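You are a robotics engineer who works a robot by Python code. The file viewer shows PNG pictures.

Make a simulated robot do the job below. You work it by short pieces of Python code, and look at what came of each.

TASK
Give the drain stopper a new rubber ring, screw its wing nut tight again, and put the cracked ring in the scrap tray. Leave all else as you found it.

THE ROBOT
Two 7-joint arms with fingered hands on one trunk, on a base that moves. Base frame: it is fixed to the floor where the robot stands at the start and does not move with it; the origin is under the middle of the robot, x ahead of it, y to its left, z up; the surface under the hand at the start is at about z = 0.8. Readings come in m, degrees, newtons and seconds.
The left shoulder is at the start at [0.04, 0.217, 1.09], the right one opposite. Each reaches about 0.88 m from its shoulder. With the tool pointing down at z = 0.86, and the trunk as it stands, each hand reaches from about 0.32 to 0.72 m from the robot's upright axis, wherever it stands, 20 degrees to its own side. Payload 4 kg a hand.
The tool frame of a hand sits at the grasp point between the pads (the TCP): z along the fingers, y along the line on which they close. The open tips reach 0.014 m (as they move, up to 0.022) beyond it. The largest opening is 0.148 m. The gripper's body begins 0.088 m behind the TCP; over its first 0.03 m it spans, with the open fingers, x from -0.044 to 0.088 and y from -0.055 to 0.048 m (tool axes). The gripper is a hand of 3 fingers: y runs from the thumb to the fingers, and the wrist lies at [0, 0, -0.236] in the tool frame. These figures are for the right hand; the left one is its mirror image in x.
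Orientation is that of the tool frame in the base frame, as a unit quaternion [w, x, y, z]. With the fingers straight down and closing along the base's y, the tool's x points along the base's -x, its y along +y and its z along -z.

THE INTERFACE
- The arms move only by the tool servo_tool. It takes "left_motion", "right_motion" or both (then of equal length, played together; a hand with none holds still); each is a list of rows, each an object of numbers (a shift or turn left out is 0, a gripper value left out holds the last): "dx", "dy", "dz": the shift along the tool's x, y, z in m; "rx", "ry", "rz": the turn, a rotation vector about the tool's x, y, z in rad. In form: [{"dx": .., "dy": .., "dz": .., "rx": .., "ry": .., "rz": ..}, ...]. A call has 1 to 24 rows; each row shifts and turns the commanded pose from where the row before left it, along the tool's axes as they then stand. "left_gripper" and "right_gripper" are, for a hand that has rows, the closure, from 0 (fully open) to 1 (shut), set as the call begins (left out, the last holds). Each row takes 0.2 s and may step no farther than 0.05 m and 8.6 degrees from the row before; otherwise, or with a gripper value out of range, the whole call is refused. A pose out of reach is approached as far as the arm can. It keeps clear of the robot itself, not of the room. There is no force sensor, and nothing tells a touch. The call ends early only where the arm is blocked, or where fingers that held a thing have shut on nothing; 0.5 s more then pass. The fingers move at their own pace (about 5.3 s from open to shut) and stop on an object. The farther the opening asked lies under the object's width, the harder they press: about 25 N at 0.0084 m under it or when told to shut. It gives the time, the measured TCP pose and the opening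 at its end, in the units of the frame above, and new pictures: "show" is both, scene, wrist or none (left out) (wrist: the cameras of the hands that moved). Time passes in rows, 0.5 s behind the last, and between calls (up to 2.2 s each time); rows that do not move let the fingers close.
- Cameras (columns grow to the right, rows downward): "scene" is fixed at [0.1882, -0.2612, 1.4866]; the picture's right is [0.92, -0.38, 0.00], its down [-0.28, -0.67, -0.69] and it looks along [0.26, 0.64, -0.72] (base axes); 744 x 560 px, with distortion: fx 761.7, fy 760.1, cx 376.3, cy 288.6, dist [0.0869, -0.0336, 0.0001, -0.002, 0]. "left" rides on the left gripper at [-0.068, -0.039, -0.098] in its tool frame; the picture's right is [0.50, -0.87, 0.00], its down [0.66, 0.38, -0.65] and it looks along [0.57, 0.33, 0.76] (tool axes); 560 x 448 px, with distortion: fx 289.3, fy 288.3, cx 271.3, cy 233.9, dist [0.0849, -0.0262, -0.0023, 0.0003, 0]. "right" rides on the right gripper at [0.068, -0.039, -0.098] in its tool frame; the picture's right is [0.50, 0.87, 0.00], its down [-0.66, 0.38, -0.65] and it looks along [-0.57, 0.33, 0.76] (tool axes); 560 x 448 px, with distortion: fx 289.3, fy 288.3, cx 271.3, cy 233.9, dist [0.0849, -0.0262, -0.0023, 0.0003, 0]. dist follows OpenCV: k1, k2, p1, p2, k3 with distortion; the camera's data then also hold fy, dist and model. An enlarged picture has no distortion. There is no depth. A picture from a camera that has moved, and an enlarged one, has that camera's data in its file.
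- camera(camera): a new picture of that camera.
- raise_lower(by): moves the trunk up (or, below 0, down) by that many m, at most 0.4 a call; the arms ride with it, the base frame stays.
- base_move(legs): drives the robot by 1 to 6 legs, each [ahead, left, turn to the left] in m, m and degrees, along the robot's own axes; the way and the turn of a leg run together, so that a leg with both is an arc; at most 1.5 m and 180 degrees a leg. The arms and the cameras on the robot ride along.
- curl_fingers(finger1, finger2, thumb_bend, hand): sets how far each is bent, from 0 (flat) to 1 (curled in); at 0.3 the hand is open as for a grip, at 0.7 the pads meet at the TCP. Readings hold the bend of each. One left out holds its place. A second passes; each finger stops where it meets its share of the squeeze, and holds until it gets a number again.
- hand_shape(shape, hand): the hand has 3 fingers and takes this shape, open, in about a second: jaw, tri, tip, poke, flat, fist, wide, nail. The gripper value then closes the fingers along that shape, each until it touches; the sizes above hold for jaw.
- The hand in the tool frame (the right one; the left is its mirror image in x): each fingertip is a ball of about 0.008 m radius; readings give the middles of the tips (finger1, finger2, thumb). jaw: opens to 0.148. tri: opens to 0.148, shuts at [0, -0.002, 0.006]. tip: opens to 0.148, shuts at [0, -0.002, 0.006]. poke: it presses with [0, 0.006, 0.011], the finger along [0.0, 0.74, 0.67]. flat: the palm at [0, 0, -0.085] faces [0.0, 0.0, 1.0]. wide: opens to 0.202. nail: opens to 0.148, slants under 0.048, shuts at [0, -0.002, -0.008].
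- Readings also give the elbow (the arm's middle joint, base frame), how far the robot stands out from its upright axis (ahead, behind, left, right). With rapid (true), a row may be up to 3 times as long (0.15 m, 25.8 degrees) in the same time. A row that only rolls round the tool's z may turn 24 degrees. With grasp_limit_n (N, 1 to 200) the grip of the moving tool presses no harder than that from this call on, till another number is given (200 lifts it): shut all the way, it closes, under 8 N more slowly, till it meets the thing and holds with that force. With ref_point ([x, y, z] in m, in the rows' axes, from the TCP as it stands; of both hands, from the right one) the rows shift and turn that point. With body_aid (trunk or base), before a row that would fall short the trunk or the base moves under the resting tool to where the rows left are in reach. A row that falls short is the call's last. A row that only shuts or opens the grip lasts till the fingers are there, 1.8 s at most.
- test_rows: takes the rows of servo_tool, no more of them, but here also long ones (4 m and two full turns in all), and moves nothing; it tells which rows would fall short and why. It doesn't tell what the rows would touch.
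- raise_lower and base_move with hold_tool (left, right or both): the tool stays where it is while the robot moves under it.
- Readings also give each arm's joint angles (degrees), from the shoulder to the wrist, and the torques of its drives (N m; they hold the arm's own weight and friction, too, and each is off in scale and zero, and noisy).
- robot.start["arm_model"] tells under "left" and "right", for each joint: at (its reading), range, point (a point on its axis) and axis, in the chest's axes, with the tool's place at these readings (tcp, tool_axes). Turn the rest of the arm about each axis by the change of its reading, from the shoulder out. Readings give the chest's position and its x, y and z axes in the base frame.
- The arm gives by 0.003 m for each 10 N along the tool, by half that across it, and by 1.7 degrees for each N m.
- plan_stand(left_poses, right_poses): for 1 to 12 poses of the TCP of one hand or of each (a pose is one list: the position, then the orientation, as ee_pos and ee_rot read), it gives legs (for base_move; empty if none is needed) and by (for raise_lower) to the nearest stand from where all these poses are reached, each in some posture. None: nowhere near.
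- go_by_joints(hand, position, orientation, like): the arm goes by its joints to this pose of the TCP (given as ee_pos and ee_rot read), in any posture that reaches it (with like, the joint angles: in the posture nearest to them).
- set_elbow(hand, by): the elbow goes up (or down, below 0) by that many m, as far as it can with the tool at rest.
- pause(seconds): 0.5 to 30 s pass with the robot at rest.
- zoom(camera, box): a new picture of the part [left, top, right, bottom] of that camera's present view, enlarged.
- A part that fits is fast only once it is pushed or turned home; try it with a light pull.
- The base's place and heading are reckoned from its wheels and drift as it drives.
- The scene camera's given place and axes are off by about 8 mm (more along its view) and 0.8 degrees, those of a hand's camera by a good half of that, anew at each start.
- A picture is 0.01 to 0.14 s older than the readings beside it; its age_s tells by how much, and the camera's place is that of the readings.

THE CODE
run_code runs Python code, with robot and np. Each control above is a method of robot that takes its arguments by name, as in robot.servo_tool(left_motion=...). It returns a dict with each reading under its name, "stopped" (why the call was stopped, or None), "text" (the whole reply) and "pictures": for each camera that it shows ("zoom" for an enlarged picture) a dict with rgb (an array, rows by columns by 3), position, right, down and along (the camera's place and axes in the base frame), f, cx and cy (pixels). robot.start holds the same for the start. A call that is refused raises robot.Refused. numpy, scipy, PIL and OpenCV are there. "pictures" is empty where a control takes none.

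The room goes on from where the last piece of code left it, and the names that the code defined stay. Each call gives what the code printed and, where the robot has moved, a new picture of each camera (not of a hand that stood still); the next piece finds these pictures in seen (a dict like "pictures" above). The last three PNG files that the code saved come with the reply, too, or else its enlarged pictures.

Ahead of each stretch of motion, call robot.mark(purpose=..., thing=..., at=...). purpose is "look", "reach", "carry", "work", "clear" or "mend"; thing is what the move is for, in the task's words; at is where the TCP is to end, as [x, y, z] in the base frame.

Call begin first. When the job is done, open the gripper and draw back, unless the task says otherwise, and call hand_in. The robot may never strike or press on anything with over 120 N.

Request:
begin()

```text
The code runs in /workdir/runs/start0.
time_s: 0.0
left_ee_pos: [0.397, 0.3948, 1.0055]
left_ee_rot: [-0.001, 0.0, 1.0, 0.0]
left_grip_width: 0.1478
left_shape: jaw
left_bend: [0.3, 0.3, 0.3]
left_fingertips: [[-0.0712, 0.0406, 0.0062], [0.0709, 0.0405, 0.0055], [-0.0001, -0.0824, 0.0062]]
left_joint angles: [-15.3, 137.8, 6.0, 110.4, -69.5, 75.7, -91.3]
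left_joint torques: [9.11, 10.16, 4.45, -4.1, 0.01, 0.09, -0.07]
left_elbow: [0.1417, 0.4615, 1.3453]
right_ee_pos: [0.4525, -0.0228, 0.9978]
right_ee_rot: [-0.001, 0.002, 1.0, 0.001]
right_grip_width: 0.148
right_shape: jaw
right_bend: [0.3, 0.3, 0.3]
right_fingertips: [[0.0712, 0.0413, 0.0059], [-0.0706, 0.0416, 0.0056], [-0.0002, -0.081, 0.0061]]
right_joint angles: [104.9, 16.5, -83.2, 97.5, -116.6, 122.4, 131.0]
right_joint torques: [16.75, 0.73, 6.65, -2.51, 0.09, 0.21, 0.06]
right_elbow: [0.386, -0.2924, 1.187]
trunk travel left (down, up): [-0.26, 0.246]
robot x, y, heading: [-0.0048, 0.0006, -0.1]
stands out: [0.535, 0.276, 0.538, 0.35]
chest position: [0.0051, 0.0012, 1.0894]
chest axes: [[1.0, 0.0, -0.004], [0.0, 1.0, -0.0013], [0.004, 0.0013, 1.0]]
at 0 s; pictures: scene, right, left
```

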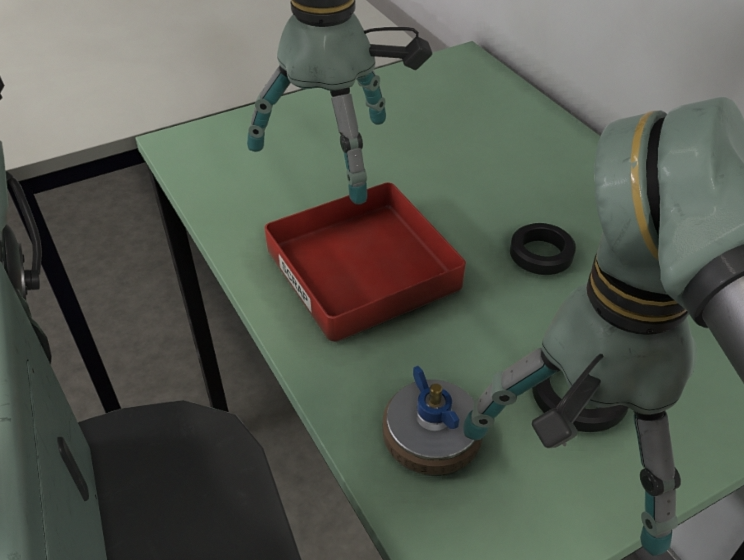

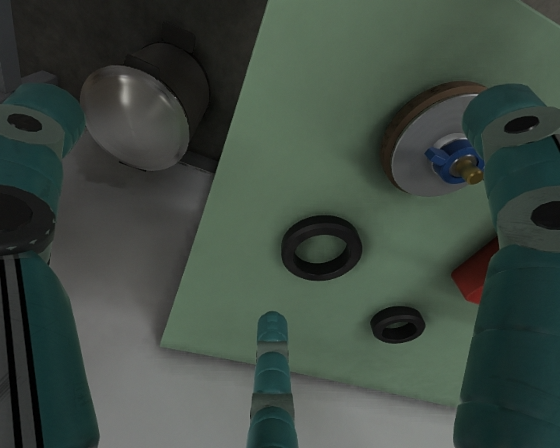

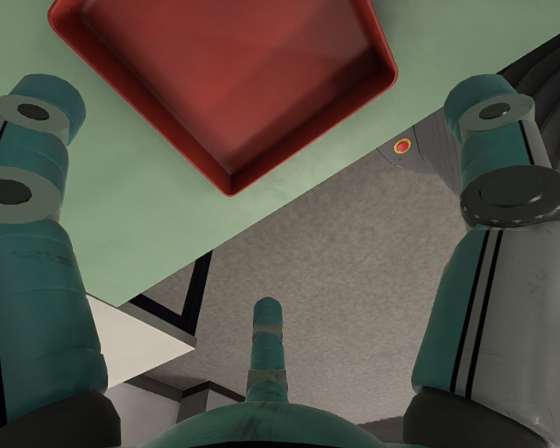

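```python
from PIL import Image
import json
print(robot.start.keys())
print(robot.start['arm_model'])
for k,p in robot.start['pictures'].items():
    print(k,{a:b for a,b in p.items() if a!='rgb'})
z1=robot.zoom(camera='scene',box=[370,350,500,490])
z2=robot.zoom(camera='right',box=[370,70,500,210])
z3=robot.zoom(camera='scene',box=[490,200,660,450])
print(z1['text'])
print({a:b for a,b in z1['pictures']['zoom'].items() if a!='rgb'}, z1['pictures']['zoom']['rgb'].shape)
```

```text
dict_keys(['stopped', 'text', 'time_s', 'left_ee_pos', 'left_ee_rot', 'left_grip_width', 'left_shape', 'left_bend', 'left_fingertips', 'left_joint angles', 'left_joint torques', 'left_elbow', 'right_ee_pos', 'right_ee_rot', 'right_grip_width', 'right_shape', 'right_bend', 'right_fingertips', 'right_joint angles', 'right_joint torques', 'right_elbow', 'trunk travel left (down, up)', 'robot x, y, heading', 'stands out', 'chest position', 'chest axes', 'pictures', 'arm_model'])
{'left': {'at': [-15.34, 137.82, 5.97, 110.42, -69.47, 75.7, -91.33], 'range': [[-66.0, 170.0], [-23.0, 147.0], [-147.0, 147.0], [2.0, 144.0], [-164.0, 164.0], [-164.0, 164.0], [-172.0, 172.0]], 'point': [[0.0356, 0.1449, 0.0012], [0.0356, 0.2151, 0.0013], [0.0568, 0.2886, 0.0797], [0.1356, 0.4577, 0.2571], [0.2268, 0.4486, 0.2371], [0.3873, 0.3908, 0.1559], [0.3877, 0.3909, 0.1009]], 'axis': [[0.0, -1.0, -0.0013], [0.9654, 0.0004, -0.2608], [-0.1932, -0.6705, -0.7163], [-0.0737, 0.7379, -0.6709], [-0.8495, 0.3059, 0.4298], [-0.0237, 0.865, 0.5013], [-0.0071, -0.0014, 1.0]], 'slides': [False, False, False, False, False, False, False], 'tcp': [0.389, 0.3911, -0.0798], 'tool_axes': [[-1.0, 0.0, -0.0071], [0.0, 1.0, 0.0014], [0.0071, 0.0014, -1.0]]}, 'right': {'at': [104.86, 16.47, -83.2, 97.47, -116.63, 122.36, 130.97], 'range':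 [[-66.0, 170.0], [-23.0, 147.0], [-147.0, 147.0], [2.0, 144.0], [-164.0, 164.0], [-164.0, 164.0], [-172.0, 172.0]], 'point': [[0.0356, -0.1479, 0.0008], [0.0356, -0.218, 0.0007], [0.1371, -0.2491, 0.028], [0.381, -0.2931, 0.0974], [0.4201, -0.2106, 0.1193], [0.4425, -0.0254, 0.1486], [0.4428, -0.0252, 0.0936]], 'axis': [[0.0, -1.0, -0.0013], [0.2604, 0.0013, -0.9655], [0.9259, -0.2839, 0.2493], [-0.291, -0.1148, 0.9498], [0.1185, 0.9808, 0.1548], [-0.5627, 0.6571, -0.5016], [0.006, 0.003, -1.0]], 'slides': [False, False, False, False, False, False, False], 'tcp': [0.4439, -0.0247, -0.0871], 'tool_axes': [[-1.0, 0.0031, -0.006], [0.0031, 1.0, 0.003], [0.006, 0.003, -1.0]]}}
scene {'position': array([ 0.1882, -0.2612,  1.4866]), 'right': array([ 0.9237, -0.3831,  0.    ]), 'down': array([-0.2777, -0.6697, -0.6887]), 'along': array([ 0.2638,  0.6362, -0.725 ]), 'f': 761.7, 'cx': 376.3, 'cy': 288.6, 'fy': 760.1, 'dist': array([ 0.0869, -0.0336,  0.0001, -0.002 ,  0.    ]), 'model': 'radial', 'age_s': 0.119}
right {'position': array([ 0.3846, -0.0617,  1.095 ]), 'right': array([-0.4974,  0.8675,  0.0016]), 'down': array([0.6583, 0.3763, 0.652 ]), 'along': array([ 0.565 ,  0.3254, -0.7583]), 'f': 289.3, 'cx': 271.3, 'cy': 233.9, 'fy': 288.3, 'dist': array([ 0.0849, -0.0262, -0.0023,  0.0003,  0.    ]), 'model': 'radial', 'age_s': 0.109}
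left {'position': array([0.4646, 0.3536, 1.1024]), 'right': array([-0.5   , -0.866 ,  0.0023]), 'down': array([-0.6545,  0.3796,  0.6538]), 'along': array([-0.5672,  0.3254, -0.7566]), 'f': 289.3, 'cx': 271.3, 'cy': 233.9, 'fy': 288.3, 'dist': array([ 0.0849, -0.0262, -0.0023,  0.0003,  0.    ]), 'model': 'radial', 'age_s': 0.129}
4.05 times; it has an f, cx and cy of its own
{'position': array([ 0.1882, -0.2612,  1.4866]), 'right': array([ 0.9237, -0.3831,  0.    ]), 'down': array([-0.2777, -0.6697, -0.6887]), 'along': array([ 0.2638,  0.6362, -0.725 ]), 'f': 3087.4, 'cx': 134.5, 'cy': -248.8, 'age_s': 0.119} (564, 744, 3)
at 0 s; pictures: 002_zoom.png, 003_zoom.png, 004_zoom.png
```

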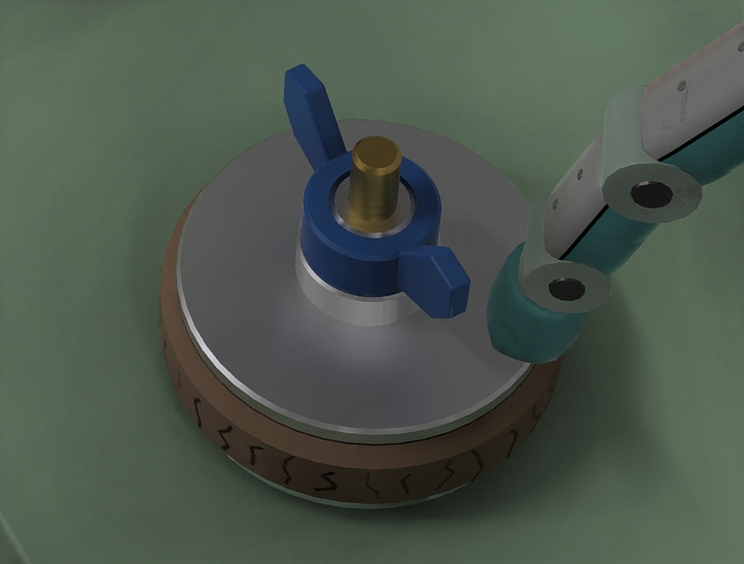

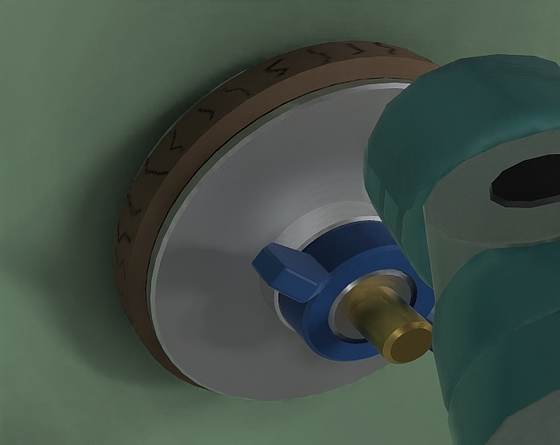

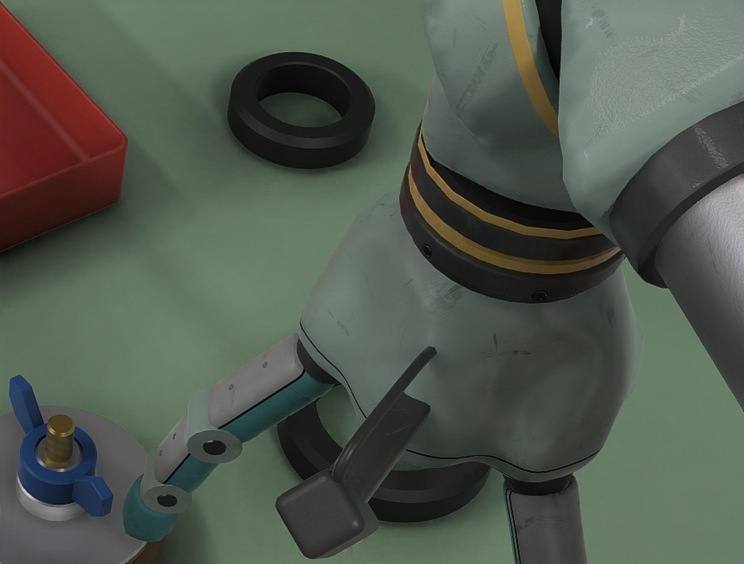

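```python
import cv2
from scipy.spatial.transform import Rotation as Rot
from scipy.optimize import least_squares
def ray(p,u,v):
    if 'dist' in p and p['dist'] is not None:
        K=np.array([[p['f'],0,p['cx']],[0,p.get('fy',p['f']),p['cy']],[0,0,1]])
        x,y=cv2.undistortPoints(np.array([[[u,v]]],float),K,np.array(p['dist'],float))[0,0]
    else:
        x=(u-p['cx'])/p['f']; y=(v-p['cy'])/p.get('fy',p['f'])
    d=np.array(p['right'])*x+np.array(p['down'])*y+np.array(p['along'])
    return np.array(p['position']),d/np.linalg.norm(d)
def onz(p,u,v,z):
    o,d=ray(p,u,v); return o+d*(z-o[2])/d[2]
def proj(p,P):
    P=np.atleast_2d(P)-np.array(p['position'])
    x=P@np.array(p['right']);y=P@np.array(p['down']);z=P@np.array(p['along'])
    x=x/z;y=y/z
    if 'dist' in p and p['dist'] is not None:
        k1,k2,p1,p2,k3=p['dist'];r=x*x+y*y;s=1+k1*r+k2*r*r+k3*r**3
        x,y=x*s+2*p1*x*y+p2*(r+2*x*x),y*s+p1*(r+2*y*y)+2*p2*x*y
    return np.c_[p['f']*x+p['cx'],p.get('fy',p['f'])*y+p['cy']]
def tri(*obs):
    A=np.zeros((3,3));b=np.zeros(3);rs=[]
    for p,u,v in obs:
        o,d=ray(p,u,v);M=np.eye(3)-np.outer(d,d);A+=M;b+=M@o;rs.append((o,M))
    X=np.linalg.solve(A,b)
    return X,[round(float(np.linalg.norm(M@(X-o))),4) for o,M in rs]
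def Z(cam,box):
    return robot.zoom(camera=cam,box=box)['pictures']['zoom']
np.set_printoptions(precision=4,suppress=True)
s0=robot.start['pictures']['scene'];r0=robot.start['pictures']['right'];l0=robot.start['pictures']['left']
Z1=z1['pictures']['zoom'];Z2=z2['pictures']['zoom'];Z3=z3['pictures']['zoom']
print('stud top',tri((Z1,376,153),(Z2,409,344)))
print('wing near tip', tri((Z1,457,270),(Z2,264,254)))
Z4=Z('right',[270,200,375,290])
Z5=Z('right',[355,290,445,360])
Z6=Z('scene',[500,210,590,285])
```

```text
stud top (array([0.4026, 0.1069, 0.915 ]), [0.0046, 0.0046])
wing near tip (array([0.4086, 0.0788, 0.898 ]), [0.0013, 0.0013])
at 0 s; pictures: 005_zoom.png, 006_zoom.png, 007_zoom.png
```

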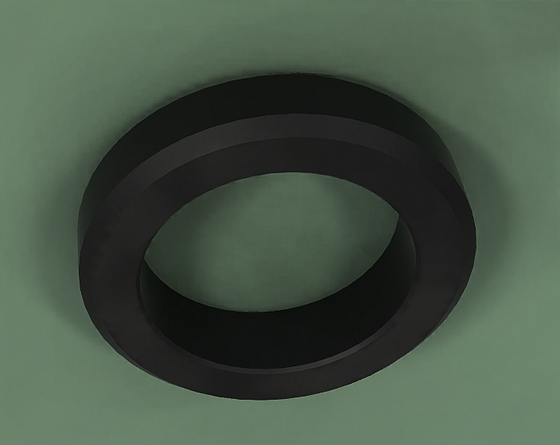

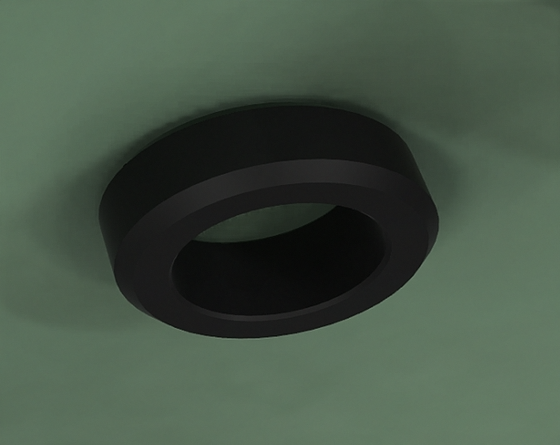

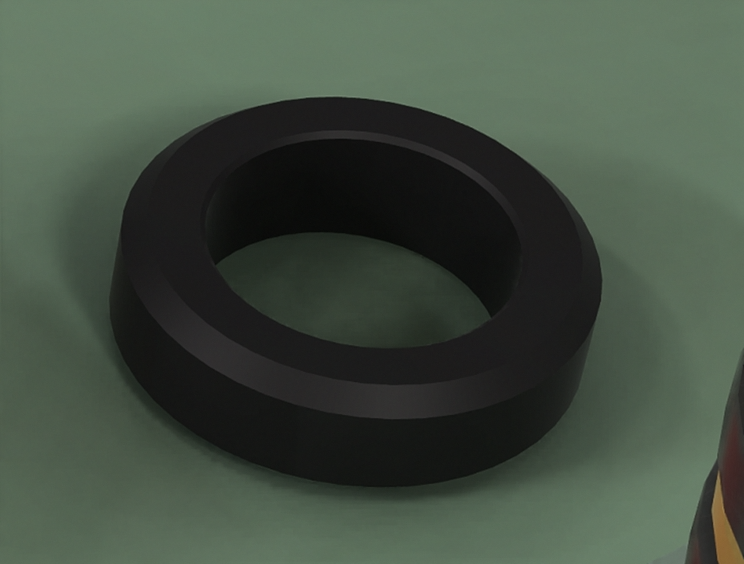

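```python
def R_of(q): return Rot.from_quat([q[1],q[2],q[3],q[0]]).as_matrix()
st=robot.start
def tipsW(s,h): return np.array(s[h+'_ee_pos'])+np.array(s[h+'_fingertips'])@R_of(s[h+'_ee_rot']).T
for h in ['left','right']:
    print(h,tipsW(st,h),proj(s0,tipsW(st,h)),proj(st['pictures'][h],tipsW(st,h)))
print('small ring top ctr',tri((Z6,362,239),(Z5,280,258)))
print('tray corner',tri((s0,465,262),(r0,452,274)), 'or', tri((s0,329,319),(r0,452,274)))
print('tray',tri((s0,266,226),(l0,231,194)),tri((s0,391,184),(l0,49,17)),tri((s0,329,319),(l0,397,72)))
print('table corner',tri((s0,136,138),(l0,118,306)))
import os
def sv(name,img,scale=1):
    im=Image.fromarray(np.ascontiguousarray(img))
    if scale!=1: im=im.resize((int(im.width*scale),int(im.height*scale)),Image.LANCZOS)
    im.save(name)
def overlay(p,pts=[],circles=[],gamma=1):
    im=np.ascontiguousarray(((p['rgb']/255.)**gamma*255).astype(np.uint8))
    for q in (proj(p,pts) if len(pts) else []):
        if abs(q).max()<5000: cv2.drawMarker(im,(int(round(q[0])),int(round(q[1]))),(255,0,0),cv2.MARKER_CROSS,9,1)
    for c,r in circles:
        a=np.linspace(0,2*np.pi,60,endpoint=False)
        for q in proj(p,np.array(c)+r*np.c_[np.cos(a),np.sin(a),0*a]):
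            if abs(q).max()<5000: cv2.circle(im,(int(round(q[0])),int(round(q[1]))),1,(255,255,0),-1)
    return im
A=Z('scene',[235,90,400,215]);B=Z('scene',[440,370,690,560])
sv('a.png',overlay(A,tipsW(st,'left')));sv('b.png',overlay(B,tipsW(st,'right')))
sv('c.png',np.hstack([overlay(l0,tipsW(st,'left')),overlay(r0,tipsW(st,'right'))]))
```

```text
left [[0.4682 0.4354 0.9992]
 [0.3261 0.4353 1.0001]
 [0.3971 0.3124 0.9993]] [[368.9639 105.5893]
 [247.7104 132.5785]
 [349.8264 183.6849]] [[ 56.7921 119.6307]
 [268.5459 320.9454]
 [474.3548 119.8994]]
right [[ 0.3815  0.0188  0.9921]
 [ 0.5233  0.0185  0.9921]
 [ 0.4524 -0.1038  0.9915]] [[468.8836 417.554 ]
 [624.794  362.3862]
 [644.7863 525.4245]] [[481.6212 119.1846]
 [272.0525 320.3222]
 [ 65.2157 120.5844]]
small ring top ctr (array([0.616 , 0.2699, 0.8767]), [0.0036, 0.0036])
tray corner (array([0.5435, 0.3251, 0.8135]), [0.0093, 0.0093]) or (array([0.3694, 0.0915, 1.0171]), [0.0712, 0.0712])
tray (array([0.337 , 0.4765, 0.8304]), [0.0039, 0.0039]) (array([0.5298, 0.5173, 0.8074]), [0.0035, 0.0035]) (array([0.3595, 0.2935, 0.8273]), [0.0002, 0.0002])
table corner (array([0.2243, 0.7951, 0.7907]), [0.0061, 0.0061])
at 0 s; pictures: a.png, b.png, c.png
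```

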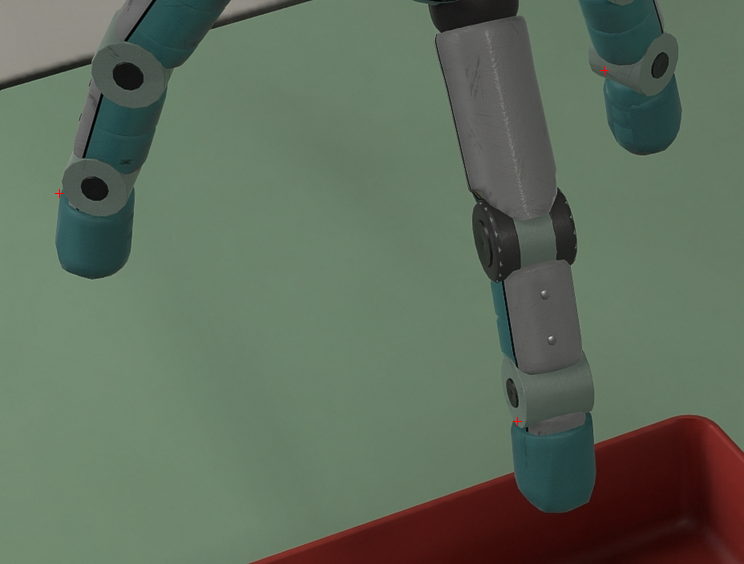

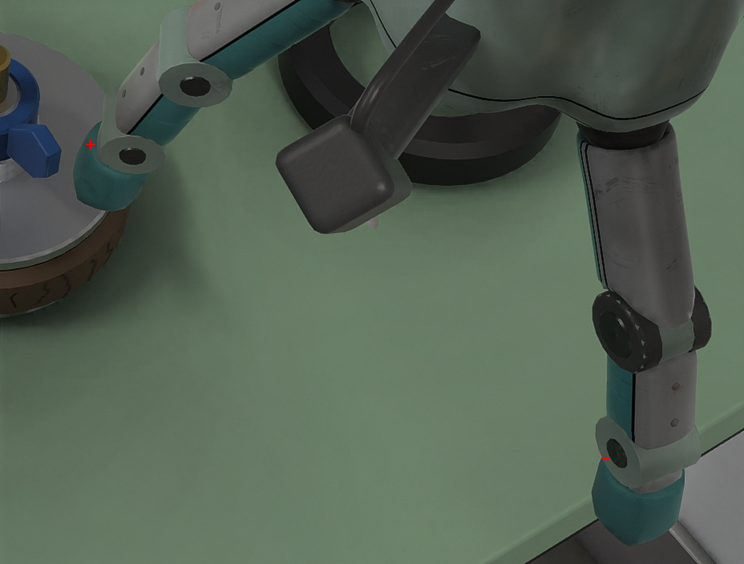

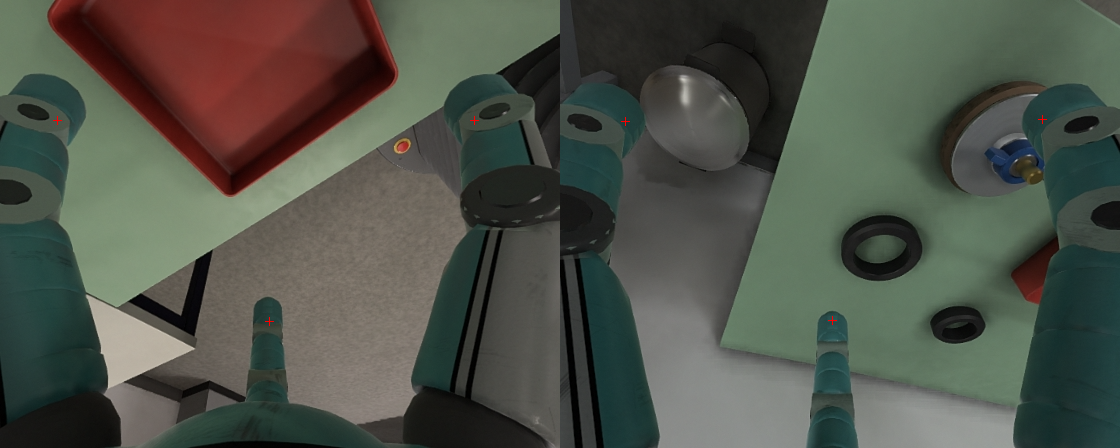

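```python
RA=Z('right',[0,70,130,260]);RB=Z('right',[430,70,560,260]);RC=Z('right',[220,300,330,430])
LA=Z('left',[0,60,130,250]);LB=Z('left',[430,60,560,250]);LC=Z('left',[215,285,325,415])
sv('a.png',np.hstack([overlay(p,gamma=.7) for p in (RA,RB,RC)]))
sv('b.png',np.hstack([overlay(p,gamma=.7) for p in (LA,LB,LC)]))
print([p['rgb'].shape for p in (RA,RB,RC,LA,LB,LC)])
T=Z('scene',[255,175,480,345])
sv('c.png',overlay(T,gamma=.7),2)
```

```text
[(445, 560, 3), (445, 560, 3), (445, 560, 3), (445, 560, 3), (445, 560, 3), (445, 560, 3)]
at 0 s; pictures: a.png, b.png, c.png
```

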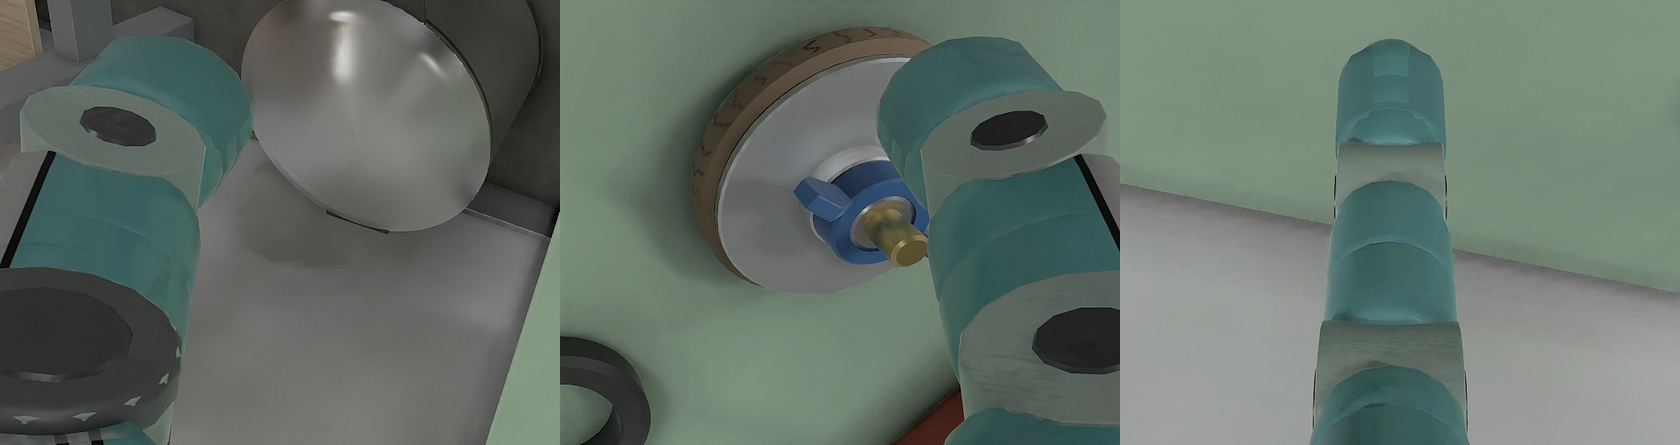

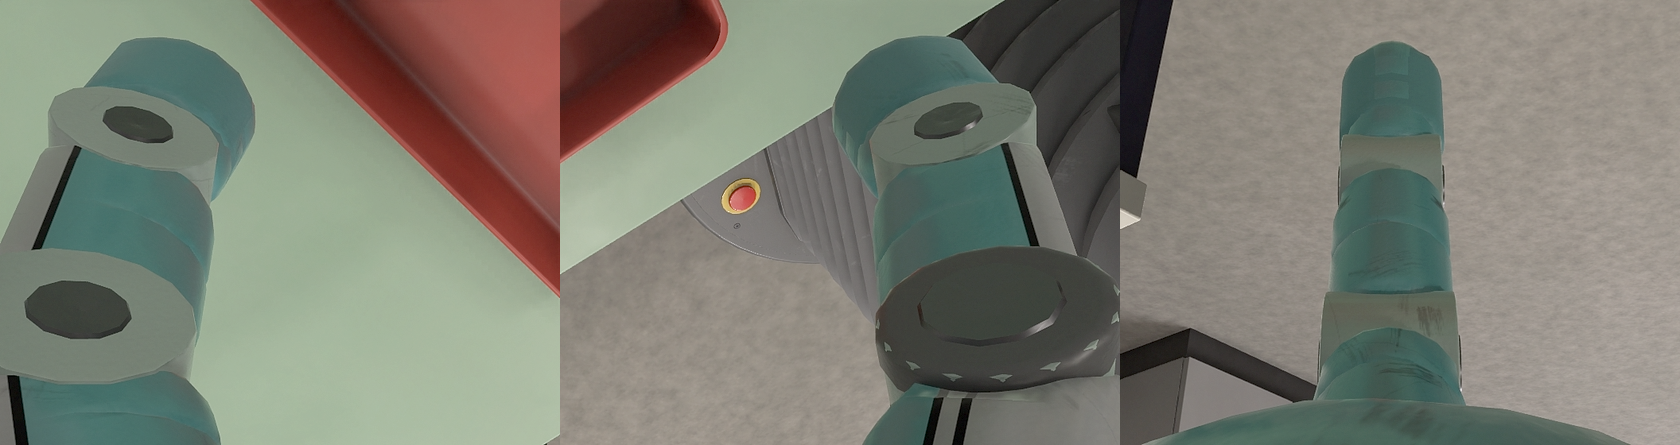

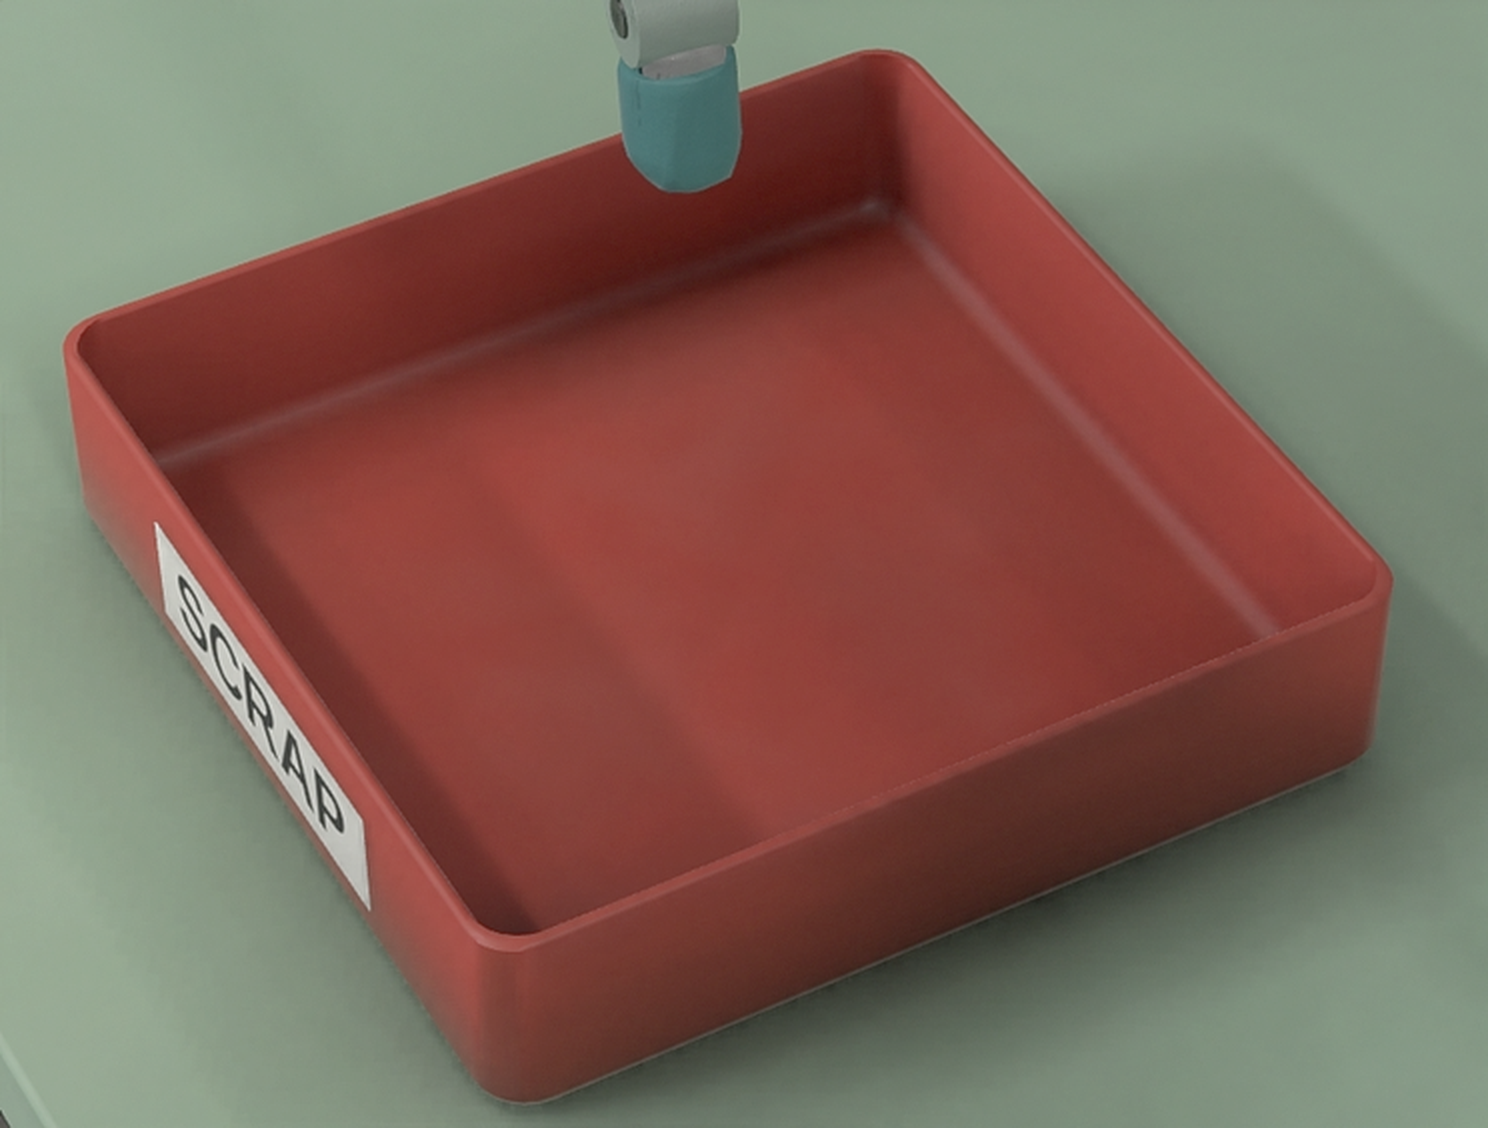

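```python
P={};PRI={};OBS=[]
def par(n,v,s=None):
    P[n]=np.atleast_1d(np.array(v,float))
    PRI[n]=(P[n].copy(),np.ones_like(P[n])*(np.array(s) if s is not None else 1.0))
par('scene',np.zeros(6),[.01]*3+[.006,.006,.012]);par('left',np.zeros(6),[.006]*3+[.004,.004,.006]);par('right',np.zeros(6),[.006]*3+[.004,.004,.006])
def cor(p,cam,Q=None):
    c=(Q or P)[cam];M=np.c_[p['right'],p['down'],p['along']]
    M2=M@Rot.from_rotvec(c[:3]).as_matrix()
    q=dict(p);q['position']=np.array(p['position'])+M@c[3:];q['right'],q['down'],q['along']=M2.T
    return q
def opt(name,p,cam,uv,fn,sig=1.5):
    OBS.append((name,lambda Q:(proj(cor(p,cam,Q),fn(Q))[0]-np.array(uv))/sig))
def ocirc(name,p,cam,uvs,fn,sig=1.5):
    def f(Q):
        c,r=fn(Q);q=cor(p,cam,Q);out=[]
        for u,v in uvs:
            X=onz(q,u,v,c[2]);d=X-c;d/=np.linalg.norm(d);t=np.array([-d[1],d[0],0])
            a,b=proj(q,np.array([c+d*r,c+d*r+t*1e-4]));n=(b-a)/np.linalg.norm(b-a)
            out.append(((u-a[0])*n[1]-(v-a[1])*n[0])/sig)
        return np.array(out)
    OBS.append((name,f))
def solve(show=True):
    ks=list(P);n=np.cumsum([0]+[len(P[k]) for k in ks])
    un=lambda x:{k:x[n[i]:n[i+1]] for i,k in enumerate(ks)}
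    def F(x):
        Q=un(x);return np.concatenate([(Q[k]-PRI[k][0])/PRI[k][1] for k in ks]+[np.atleast_1d(f(Q)) for _,f in OBS])
    r=least_squares(F,np.concatenate([P[k] for k in ks]),loss='soft_l1',x_scale=0.01)
    P.update(un(r.x));sd=un(np.sqrt(np.diag(np.linalg.inv(r.jac.T@r.jac))))
    if show:
        for k in ks: print(k,P[k],'+-',sd[k])
        for nm,f in OBS:
            e=np.atleast_1d(f(P))
            if abs(e).max()>2: print('  res',nm,e.round(1))
par('pinD',[0,-0.018,0.009],[.01,.01,.003]);par('pinM',[-0.008,-0.045,0.01],[.01,.01,.003])
def pin(s,h,i,kind,p):
    R=R_of(s[h+'_ee_rot']);o=np.array(s[h+'_ee_pos']);t=np.array(s[h+'_fingertips'][i])
    er=np.array([t[0],t[1],0]);er/=np.linalg.norm(er);et=np.array([-er[1],er[0],0])
    t=er*0.082+[0,0,0.006]
    sg=np.sign((R@et)@(np.array(p['position'])-o-R@t))
    if kind=='tip': return lambda Q:o+R@t
    return lambda Q:o+R@(t+er*Q[kind][0]+np.array([0,0,Q[kind][1]])+sg*et*Q[kind][2])
for p,cam,h,i,k,uv,sg in [
 (A,'scene','left',1,'pinD',(94,188),3),(A,'scene','left',1,'pinM',(128,75),3),(A,'scene','left',2,'pinD',(512,393),3),(A,'scene','left',0,'pinD',(661,65),3),
 (B,'scene','right',0,'pinD',(132,156),3),(B,'scene','right',0,'pinM',(194,86),3),(B,'scene','right',2,'pinD',(615,453),3),
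 (A,'scene','left',1,'tip',(94,244),5),(A,'scene','left',2,'tip',(555,476),5),(A,'scene','left',0,'tip',(643,122),5),(B,'scene','right',0,'tip',(106,179),5),(B,'scene','right',2,'tip',(635,507),5),
 (RA,'right','right',2,'pinD',(118,124),5),(RB,'right','right',0,'pinD',(449,129),5),(RB,'right','right',0,'pinM',(532,340),8),(RC,'right','right',1,'tip',(271,85),5),
 (LA,'left','left',1,'pinD',(138,123),5),(LA,'left','left',1,'pinM',(78,308),5),(LB,'left','left',2,'pinD',(388,119),5),(LC,'left','left',0,'tip',(272,87),5)]:
    if cam=='left' and i<2: i=1-i
    opt(f'{cam}-{h}{i}{k}',p,cam,uv,pin(st,h,i,k,p),sg)
par('tz',0.8,0.03);par('S',[0.4,0.12]);par('studz',0.89)
c3=lambda Q,a,b:np.array([Q[a][0],Q[a][1],Q[b][0]])
opt('stud',Z1,'scene',(376,153),lambda Q:c3(Q,'S','studz'));opt('stud',Z2,'right',(409,344),lambda Q:c3(Q,'S','studz'))
par('plate',[0.84,0.045])
ocirc('plate',Z1,'scene',[(181,270),(205,202),(260,146),(370,120),(470,147),(520,187),(225,362),(300,415),(372,428),(450,414),(510,377)],lambda Q:(c3(Q,'S','plate'),Q['plate'][1]),2)
ocirc('plate',Z2,'right',[(155,290),(182,212),(240,143),(320,98),(380,87),(172,353),(220,391),(280,400)],lambda Q:(c3(Q,'S','plate'),Q['plate'][1]),2)
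par('sm',[0.64,0.3]);par('smi',[0.83,0.022]);par('smb',0.022)
ocirc('smi',Z6,'scene',[(201,215),(240,152),(330,130),(440,153),(505,201),(525,258),(490,320),(390,348),(280,322),(218,267)],lambda Q:(c3(Q,'sm','smi'),Q['smi'][1]),3)
ocirc('smi',Z5,'right',[(170,280),(192,240),(290,199),(340,205),(390,245),(345,300),(250,321),(195,308)],lambda Q:(c3(Q,'sm','smi'),Q['smi'][1]),3)
ocirc('smb',Z6,'scene',[(220,262),(260,240),(325,232),(400,248),(460,282),(490,314)],lambda Q:(c3(Q,'sm','tz'),Q['smb'][0]),3)
ocirc('smb',Z5,'right',[(195,240),(230,243),(280,235),(320,218),(335,206)],lambda Q:(c3(Q,'sm','tz'),Q['smb'][0]),3)
par('bg',[0.56,0.08]);par('bgi',[0.83,0.035]);par('bgb',0.035);par('bgo',[0.825,0.05])
ocirc('bgi',Z4,'right',[(137,288),(150,245),(200,196),(290,171),(370,187),(405,218),(420,265),(385,325),(330,356),(265,369),(190,355)],lambda Q:(c3(Q,'bg','bgi'),Q['bgi'][1]),3)
ocirc('bgb',Z4,'right',[(146,263),(180,294),(250,312),(320,297),(375,258),(398,217)],lambda Q:(c3(Q,'bg','tz'),Q['bgb'][0]),2)
ocirc('bgo',Z4,'right',[(79,275),(100,205),(180,137),(290,113),(390,131),(455,182),(476,250)],lambda Q:(c3(Q,'bg','bgo'),Q['bgo'][1]),3)
ocirc('bgfoot',B,'scene',[(415,183),(460,184),(510,169),(545,140)],lambda Q:(c3(Q,'bg','tz')+[0,0,0.003],Q['bgo'][1]),4)
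par('trz',0.84)
for n,a in [('t1',[.34,.47]),('t2',[.52,.49]),('t3',[.36,.29]),('t4',[.54,.31])]: par(n,a)
opt('t1',T,'scene',(37,169),lambda Q:c3(Q,'t1','trz'),3);opt('t1',l0,'left',(231,194),lambda Q:c3(Q,'t1','trz'),1)
opt('t2',T,'scene',(447,27),lambda Q:c3(Q,'t2','trz'),3);opt('t2',l0,'left',(49,17),lambda Q:c3(Q,'t2','trz'),1.5)
opt('t3',T,'scene',(248,470),lambda Q:c3(Q,'t3','trz'),3);opt('t3',LB,'left',(162,38),lambda Q:c3(Q,'t3','trz'),3)
opt('t4',T,'scene',(692,291),lambda Q:c3(Q,'t4','trz'),3);opt('t4',r0,'right',(452,274),lambda Q:c3(Q,'t4','trz'),30)
par('tc',[.22,.79]);opt('tc',s0,'scene',(136,138),lambda Q:c3(Q,'tc','tz'),1);opt('tc',l0,'left',(118,306),lambda Q:c3(Q,'tc','tz'),1)
solve()
```

```text
scene [ 0.0163 -0.0075 -0.0072 -0.0015  0.0017 -0.0019] +- [0.0031 0.0032 0.0024 0.0024 0.0024 0.0018]
left [-0.009   0.0036  0.0004 -0.0006  0.005  -0.0016] +- [0.0046 0.0049 0.0039 0.0008 0.0008 0.0009]
right [ 0.0104 -0.002  -0.0016 -0.0002  0.0007  0.0046] +- [0.0034 0.0033 0.0029 0.0006 0.0007 0.0009]
pinD [-0.0035 -0.0217  0.008 ] +- [0.0004 0.0008 0.0006]
pinM [-0.0151 -0.0536  0.0082] +- [0.0007 0.0013 0.0014]
tz [0.8016] +- [0.0031]
S [0.4103 0.1368] +- [0.0008 0.0014]
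studz [0.8844] +- [0.0021]
plate [0.8369 0.0469] +- [0.0025 0.0003]
sm [0.6609 0.3385] +- [0.0027 0.0027]
smi [0.8247 0.0277] +- [0.0029 0.0003]
smb [0.027] +- [0.0009]
bg [0.5836 0.1264] +- [0.0022 0.0016]
bgi [0.8242 0.0363] +- [0.0031 0.0005]
bgb [0.036] +- [0.0006]
bgo [0.8208 0.0516] +- [0.0032 0.0006]
trz [0.8442] +- [0.0016]
t1 [0.3325 0.4788] +- [0.0012 0.0017]
t2 [0.5149 0.5032] +- [0.0014 0.0019]
t3 [0.3559 0.3   ] +- [0.001  0.0011]
t4 [0.5375 0.3231] +- [0.0017 0.002 ]
tc [0.216 0.803] +- [0.0018 0.0048]
  res plate [-0.9  2.3  1.   0.1 -1.  -1.5  0.9 -0.8 -0.4  0.5  0.6]
at 0 s; pictures: none, as the robot has not moved
```

```python
def addc(n,init,obs,ctr='S',sig=2):
    if n not in P: par(n,init)
    for p,cam,uv in obs: ocirc(n,p,cam,uv,lambda Q,n=n:(c3(Q,ctr,n),Q[n][1]),sig)
addc('nuttop',[0.865,0.016],[(Z1,'scene',[(305,205),(322,170),(420,168),(439,205),(420,242),(372,257),(325,242)]),(Z2,'right',[(305,320),(330,272),(380,250),(330,355)])])
addc('nutbot',[0.85,0.017],[(Z1,'scene',[(303,255),(325,284),(370,298),(398,292)])])
addc('colbot',[0.837,0.018],[(Z1,'scene',[(296,275),(320,310),(368,325),(410,314)])])
addc('oldo',[0.83,0.051],[(Z1,'scene',[(164,300),(200,385),(280,450),(365,467),(460,448),(530,395)]),(Z2,'right',[(131,280),(160,195),(230,115),(320,65),(390,55)])])
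addc('studr',[0.884,0.005],[(Z1,'scene',[(351,158),(402,158),(376,177)])])
solve()
q=cor(Z1,'scene')
def fitz(q,uvs,r):
    out=[]
    for u,v in uvs:
        zs=np.linspace(0.78,0.9,1201);o,d=ray(q,u,v);X=o+np.outer((zs-o[2])/d[2],d)
        e=np.linalg.norm(X[:,:2]-P['S'],axis=1)-r
        out.append(zs[np.where(np.diff(np.sign(e)))[0]])
    return out
print('nutbot',fitz(q,[(370,298)],0.0168));print('ring bottom',fitz(q,[(362,503)],0.0515));print('base bottom',fitz(q,[(362,508)],0.048))
print('plate side',fitz(q,[(370,434),(370,443)],0.048))
Z7=Z('scene',[395,358,475,438]);Z8=Z('scene',[380,420,490,490])
sv('a.png',overlay(Z7,gamma=.7));sv('b.png',overlay(Z8,gamma=.6))
```

```text
scene [ 0.0165 -0.0072 -0.0075 -0.0017  0.0018 -0.0019] +- [0.0031 0.0031 0.0023 0.0023 0.0024 0.0018]
left [-0.0089  0.0036  0.0004 -0.0006  0.005  -0.0016] +- [0.0045 0.0049 0.0039 0.0008 0.0008 0.0008]
right [ 0.0097 -0.0025 -0.0022 -0.0001  0.0006  0.0046] +- [0.0033 0.0033 0.0028 0.0006 0.0007 0.0008]
pinD [-0.0035 -0.0217  0.0081] +- [0.0004 0.0008 0.0006]
pinM [-0.0151 -0.0536  0.0082] +- [0.0007 0.0013 0.0014]
tz [0.8015] +- [0.0031]
S [0.4102 0.1374] +- [0.0008 0.0012]
studz [0.8838] +- [0.002]
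plate [0.8363 0.047 ] +- [0.0024 0.0003]
sm [0.6612 0.3387] +- [0.0026 0.0026]
smi [0.8246 0.0278] +- [0.0029 0.0003]
smb [0.027] +- [0.001]
bg [0.5838 0.1264] +- [0.0022 0.0016]
bgi [0.8241 0.0363] +- [0.0031 0.0005]
bgb [0.036] +- [0.0006]
bgo [0.8207 0.0517] +- [0.0032 0.0006]
trz [0.8442] +- [0.0016]
t1 [0.3326 0.4788] +- [0.0012 0.0017]
t2 [0.515  0.5031] +- [0.0014 0.0019]
t3 [0.356 0.3  ] +- [0.001  0.0011]
t4 [0.5376 0.3231] +- [0.0017 0.002 ]
tc [0.2161 0.8029] +- [0.0018 0.0047]
nuttop [0.8633 0.0163] +- [0.0022 0.0002]
nutbot [0.8479 0.0173] +- [0.0029 0.0009]
colbot [0.8374 0.0182] +- [0.0028 0.0008]
oldo [0.8261 0.0512] +- [0.0028 0.0006]
studr [0.8825 0.0062] +- [0.0022 0.0004]
  res plate [ 0.   3.2  1.5  0.2 -1.3 -2.   1.7 -0.4 -0.2  0.3  0.2]
nutbot [array([0.7987, 0.8471])]
ring bottom [array([0.809])]
base bottom [array([0.8008])]
plate side [array([0.835]), array([0.8309])]
at 0 s; pictures: a.png, b.png
```

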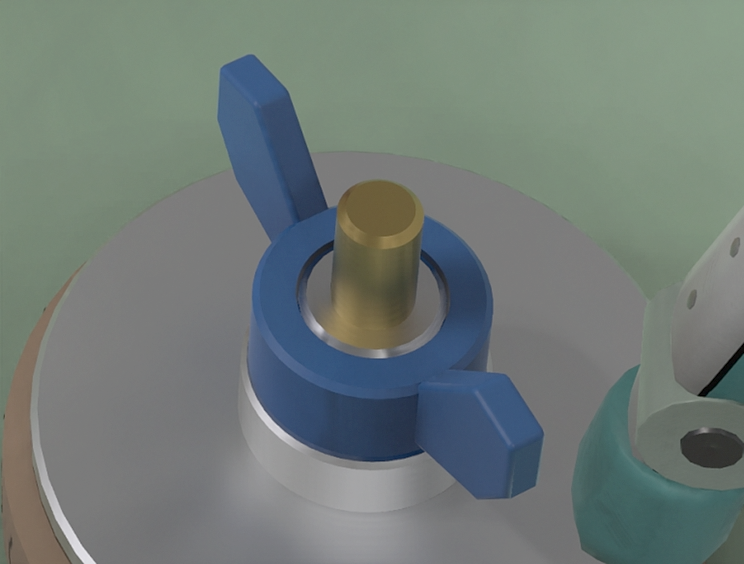

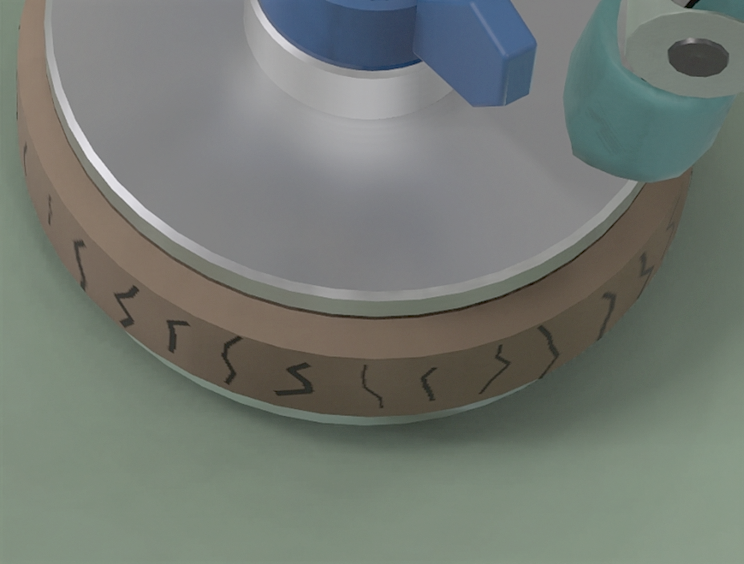

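```python
q=cor(Z7,'scene')
for z in [0.868,0.872,0.875,0.878,0.882]:
    a=onz(q,238,61,z);b=onz(q,529,437,z);print(z,(a+b)/2,np.linalg.norm(a-b)/2,np.degrees(np.arctan2(*(a-b)[[1,0]])))
R0=np.array([[-1,0,0],[0,1,0],[0,0,-1.]])
def Rd(yaw): return Rot.from_euler('z',yaw,degrees=True).as_matrix()@R0
def yaw_of(R): return np.degrees(np.arctan2(-R[0,1],R[1,1]))
CMD={h:(np.array(st[h+'_ee_pos']),R_of(st[h+'_ee_rot'])) for h in ('left','right')}
last=st;LOG=[]
def rows_of(h,poses):
    p,R=CMD[h];out=[]
    for p2,R2 in poses:
        d=R.T@(np.array(p2)-p);r=Rot.from_matrix(R.T@R2).as_rotvec()
        d[abs(d)<1e-9]=0;r[abs(r)<1e-9]=0
        out.append(dict(zip(['dx','dy','dz','rx','ry','rz'],map(float,np.r_[d,r]))));p,R=np.array(p2),R2
    return out
def path(h,pts,R=None,step=0.025,n=None,rstep=7.0,rnd=0.03):
    p0,Ra=CMD[h];R=Ra if R is None else R
    W=[p0]+[np.array(x,float) for x in pts];D=[W[0]]
    for i in range(1,len(W)-1):
        a=W[i-1]-W[i];b=W[i+1]-W[i];la,lb=np.linalg.norm(a),np.linalg.norm(b)
        a=W[i]+a/la*min(rnd,la/2);b=W[i]+b/lb*min(rnd,lb/2)
        D+=[(1-t)**2*a+2*t*(1-t)*W[i]+t*t*b for t in np.linspace(0,1,12)]
    D=np.array(D+[W[-1]]);s=np.r_[0,np.cumsum(np.linalg.norm(np.diff(D,axis=0),axis=1))]
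    rv=Rot.from_matrix(Ra.T@R).as_rotvec()
    if n is None: n=int(min(24,max(2,np.ceil(max(s[-1]/step,np.degrees(np.linalg.norm(rv))/rstep))+1)))
    w=np.ones(n)
    if n>=4: w[0]=w[-1]=.45
    if n>=8: w[1]=w[-2]=.85
    u=np.cumsum(w)/w.sum()
    return [(np.array([np.interp(t*s[-1],s,D[:,k]) for k in range(3)]),Ra@Rot.from_rotvec(rv*t).as_matrix()) for t in u]
def rep(h,r=None):
    r=r or last;R=R_of(r[h+'_ee_rot']);p=np.array(r[h+'_ee_pos'])
    print(f"t={r['time_s']} {h} pos",p,'err mm',((p-CMD[h][0])*1e3).round(1),'yaw %.1f'%yaw_of(R),'roterr',np.degrees(Rot.from_matrix(R@CMD[h][1].T).as_rotvec()).round(1),'w',r[h+'_grip_width'],'stopped',r['stopped'])
    print('   q',r[h+'_joint angles'],'tau',r[h+'_joint torques'],'tip r',np.linalg.norm(np.array(r[h+'_fingertips'])[:,:2],axis=1),'z',np.array(r[h+'_fingertips'])[:,2])
def run(left=None,right=None,quiet=False,**kw):
    global last
    m={h:v for h,v in (('left',left),('right',right)) if v is not None}
    n=max(len(v) for v in m.values())
    for h in m: m[h]=m[h]+[m[h][-1]]*(n-len(m[h]))
    last=robot.servo_tool(**{h+'_motion':rows_of(h,v) for h,v in m.items()},**kw);LOG.append(last)
    for h,v in m.items():
        CMD[h]=(np.array(v[-1][0]),v[-1][1])
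        if not quiet: rep(h)
    if last['stopped']: print(last['text'])
    return last
ps=path('right',[[0.410,0.137,0.95]],Rd(0))
print(robot.test_rows(right_motion=rows_of('right',ps))['text'])
```

```text
0.868 [0.4135 0.1426 0.868 ] 0.03794487310811948 97.81316401972454
0.872 [0.412 0.14  0.872] 0.037699568900936654 97.81316401972451
0.875 [0.4109 0.138  0.875 ] 0.03751559074554958 97.81316401972458
0.878 [0.4098 0.1361 0.878 ] 0.037331612590162405 97.81316401972454
0.882 [0.4083 0.1334 0.882 ] 0.03708630838297966 97.8131640197245
every row is in reach
right fingertips at the last pose, as now bent (base frame): [[0.337, 0.178, 0.945], [0.479, 0.178, 0.945], [0.408, 0.055, 0.945]]
at 0 s; pictures: scene
```

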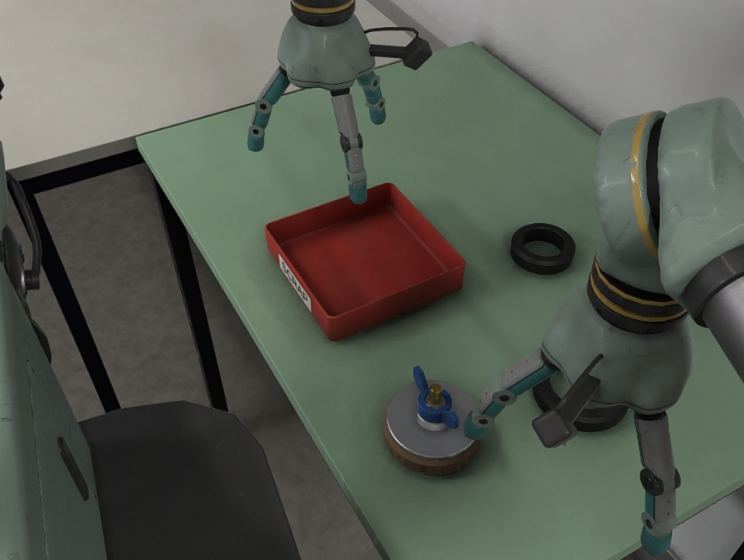

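```python
ps=path('right',[[0.412,0.130,0.965],[0.4102,0.1374,0.915]],Rd(-22.2),step=0.025)
t=robot.test_rows(right_motion=rows_of('right',ps))['text'];print(t)
if t.startswith('every'):
    robot.mark(purpose='reach',thing='wing nut',at=[0.410,0.137,0.868])
    run(right=ps,right_gripper=0.5)
    H1=last
    Z9=Z('right',[180,70,370,220]);Z10=Z('scene',[360,300,520,490])
    sv('a.png',overlay(cor(Z9,'right'),[c3(P,'S','studz')],[(c3(P,'S',n),P[n][1]) for n in ('plate','nuttop')],gamma=.7),2)
    sv('b.png',overlay(cor(Z10,'scene'),tipsW(last,'right'),gamma=.7))
```

```text
every row is in reach
right fingertips at the last pose, as now bent (base frame): [[0.358, 0.202, 0.91], [0.49, 0.148, 0.91], [0.378, 0.061, 0.91]]
t=3.4 right pos [0.4087 0.1374 0.9158] err mm [-1.5  0.   0.8] yaw -22.1 roterr [-0.1  0.   0.1] w 0.0735 stopped None
   q [94.5, -6.9, -83.2, 87.4, -126.2, 118.8, 166.7] tau [16.8, 1.89, 7.26, -0.92, 0.17, 0.23, 0.03] tip r [0.0452 0.045  0.0443] z [0.0061 0.0061 0.0056]
at 3 s; pictures: scene, right, a.png, b.png
```

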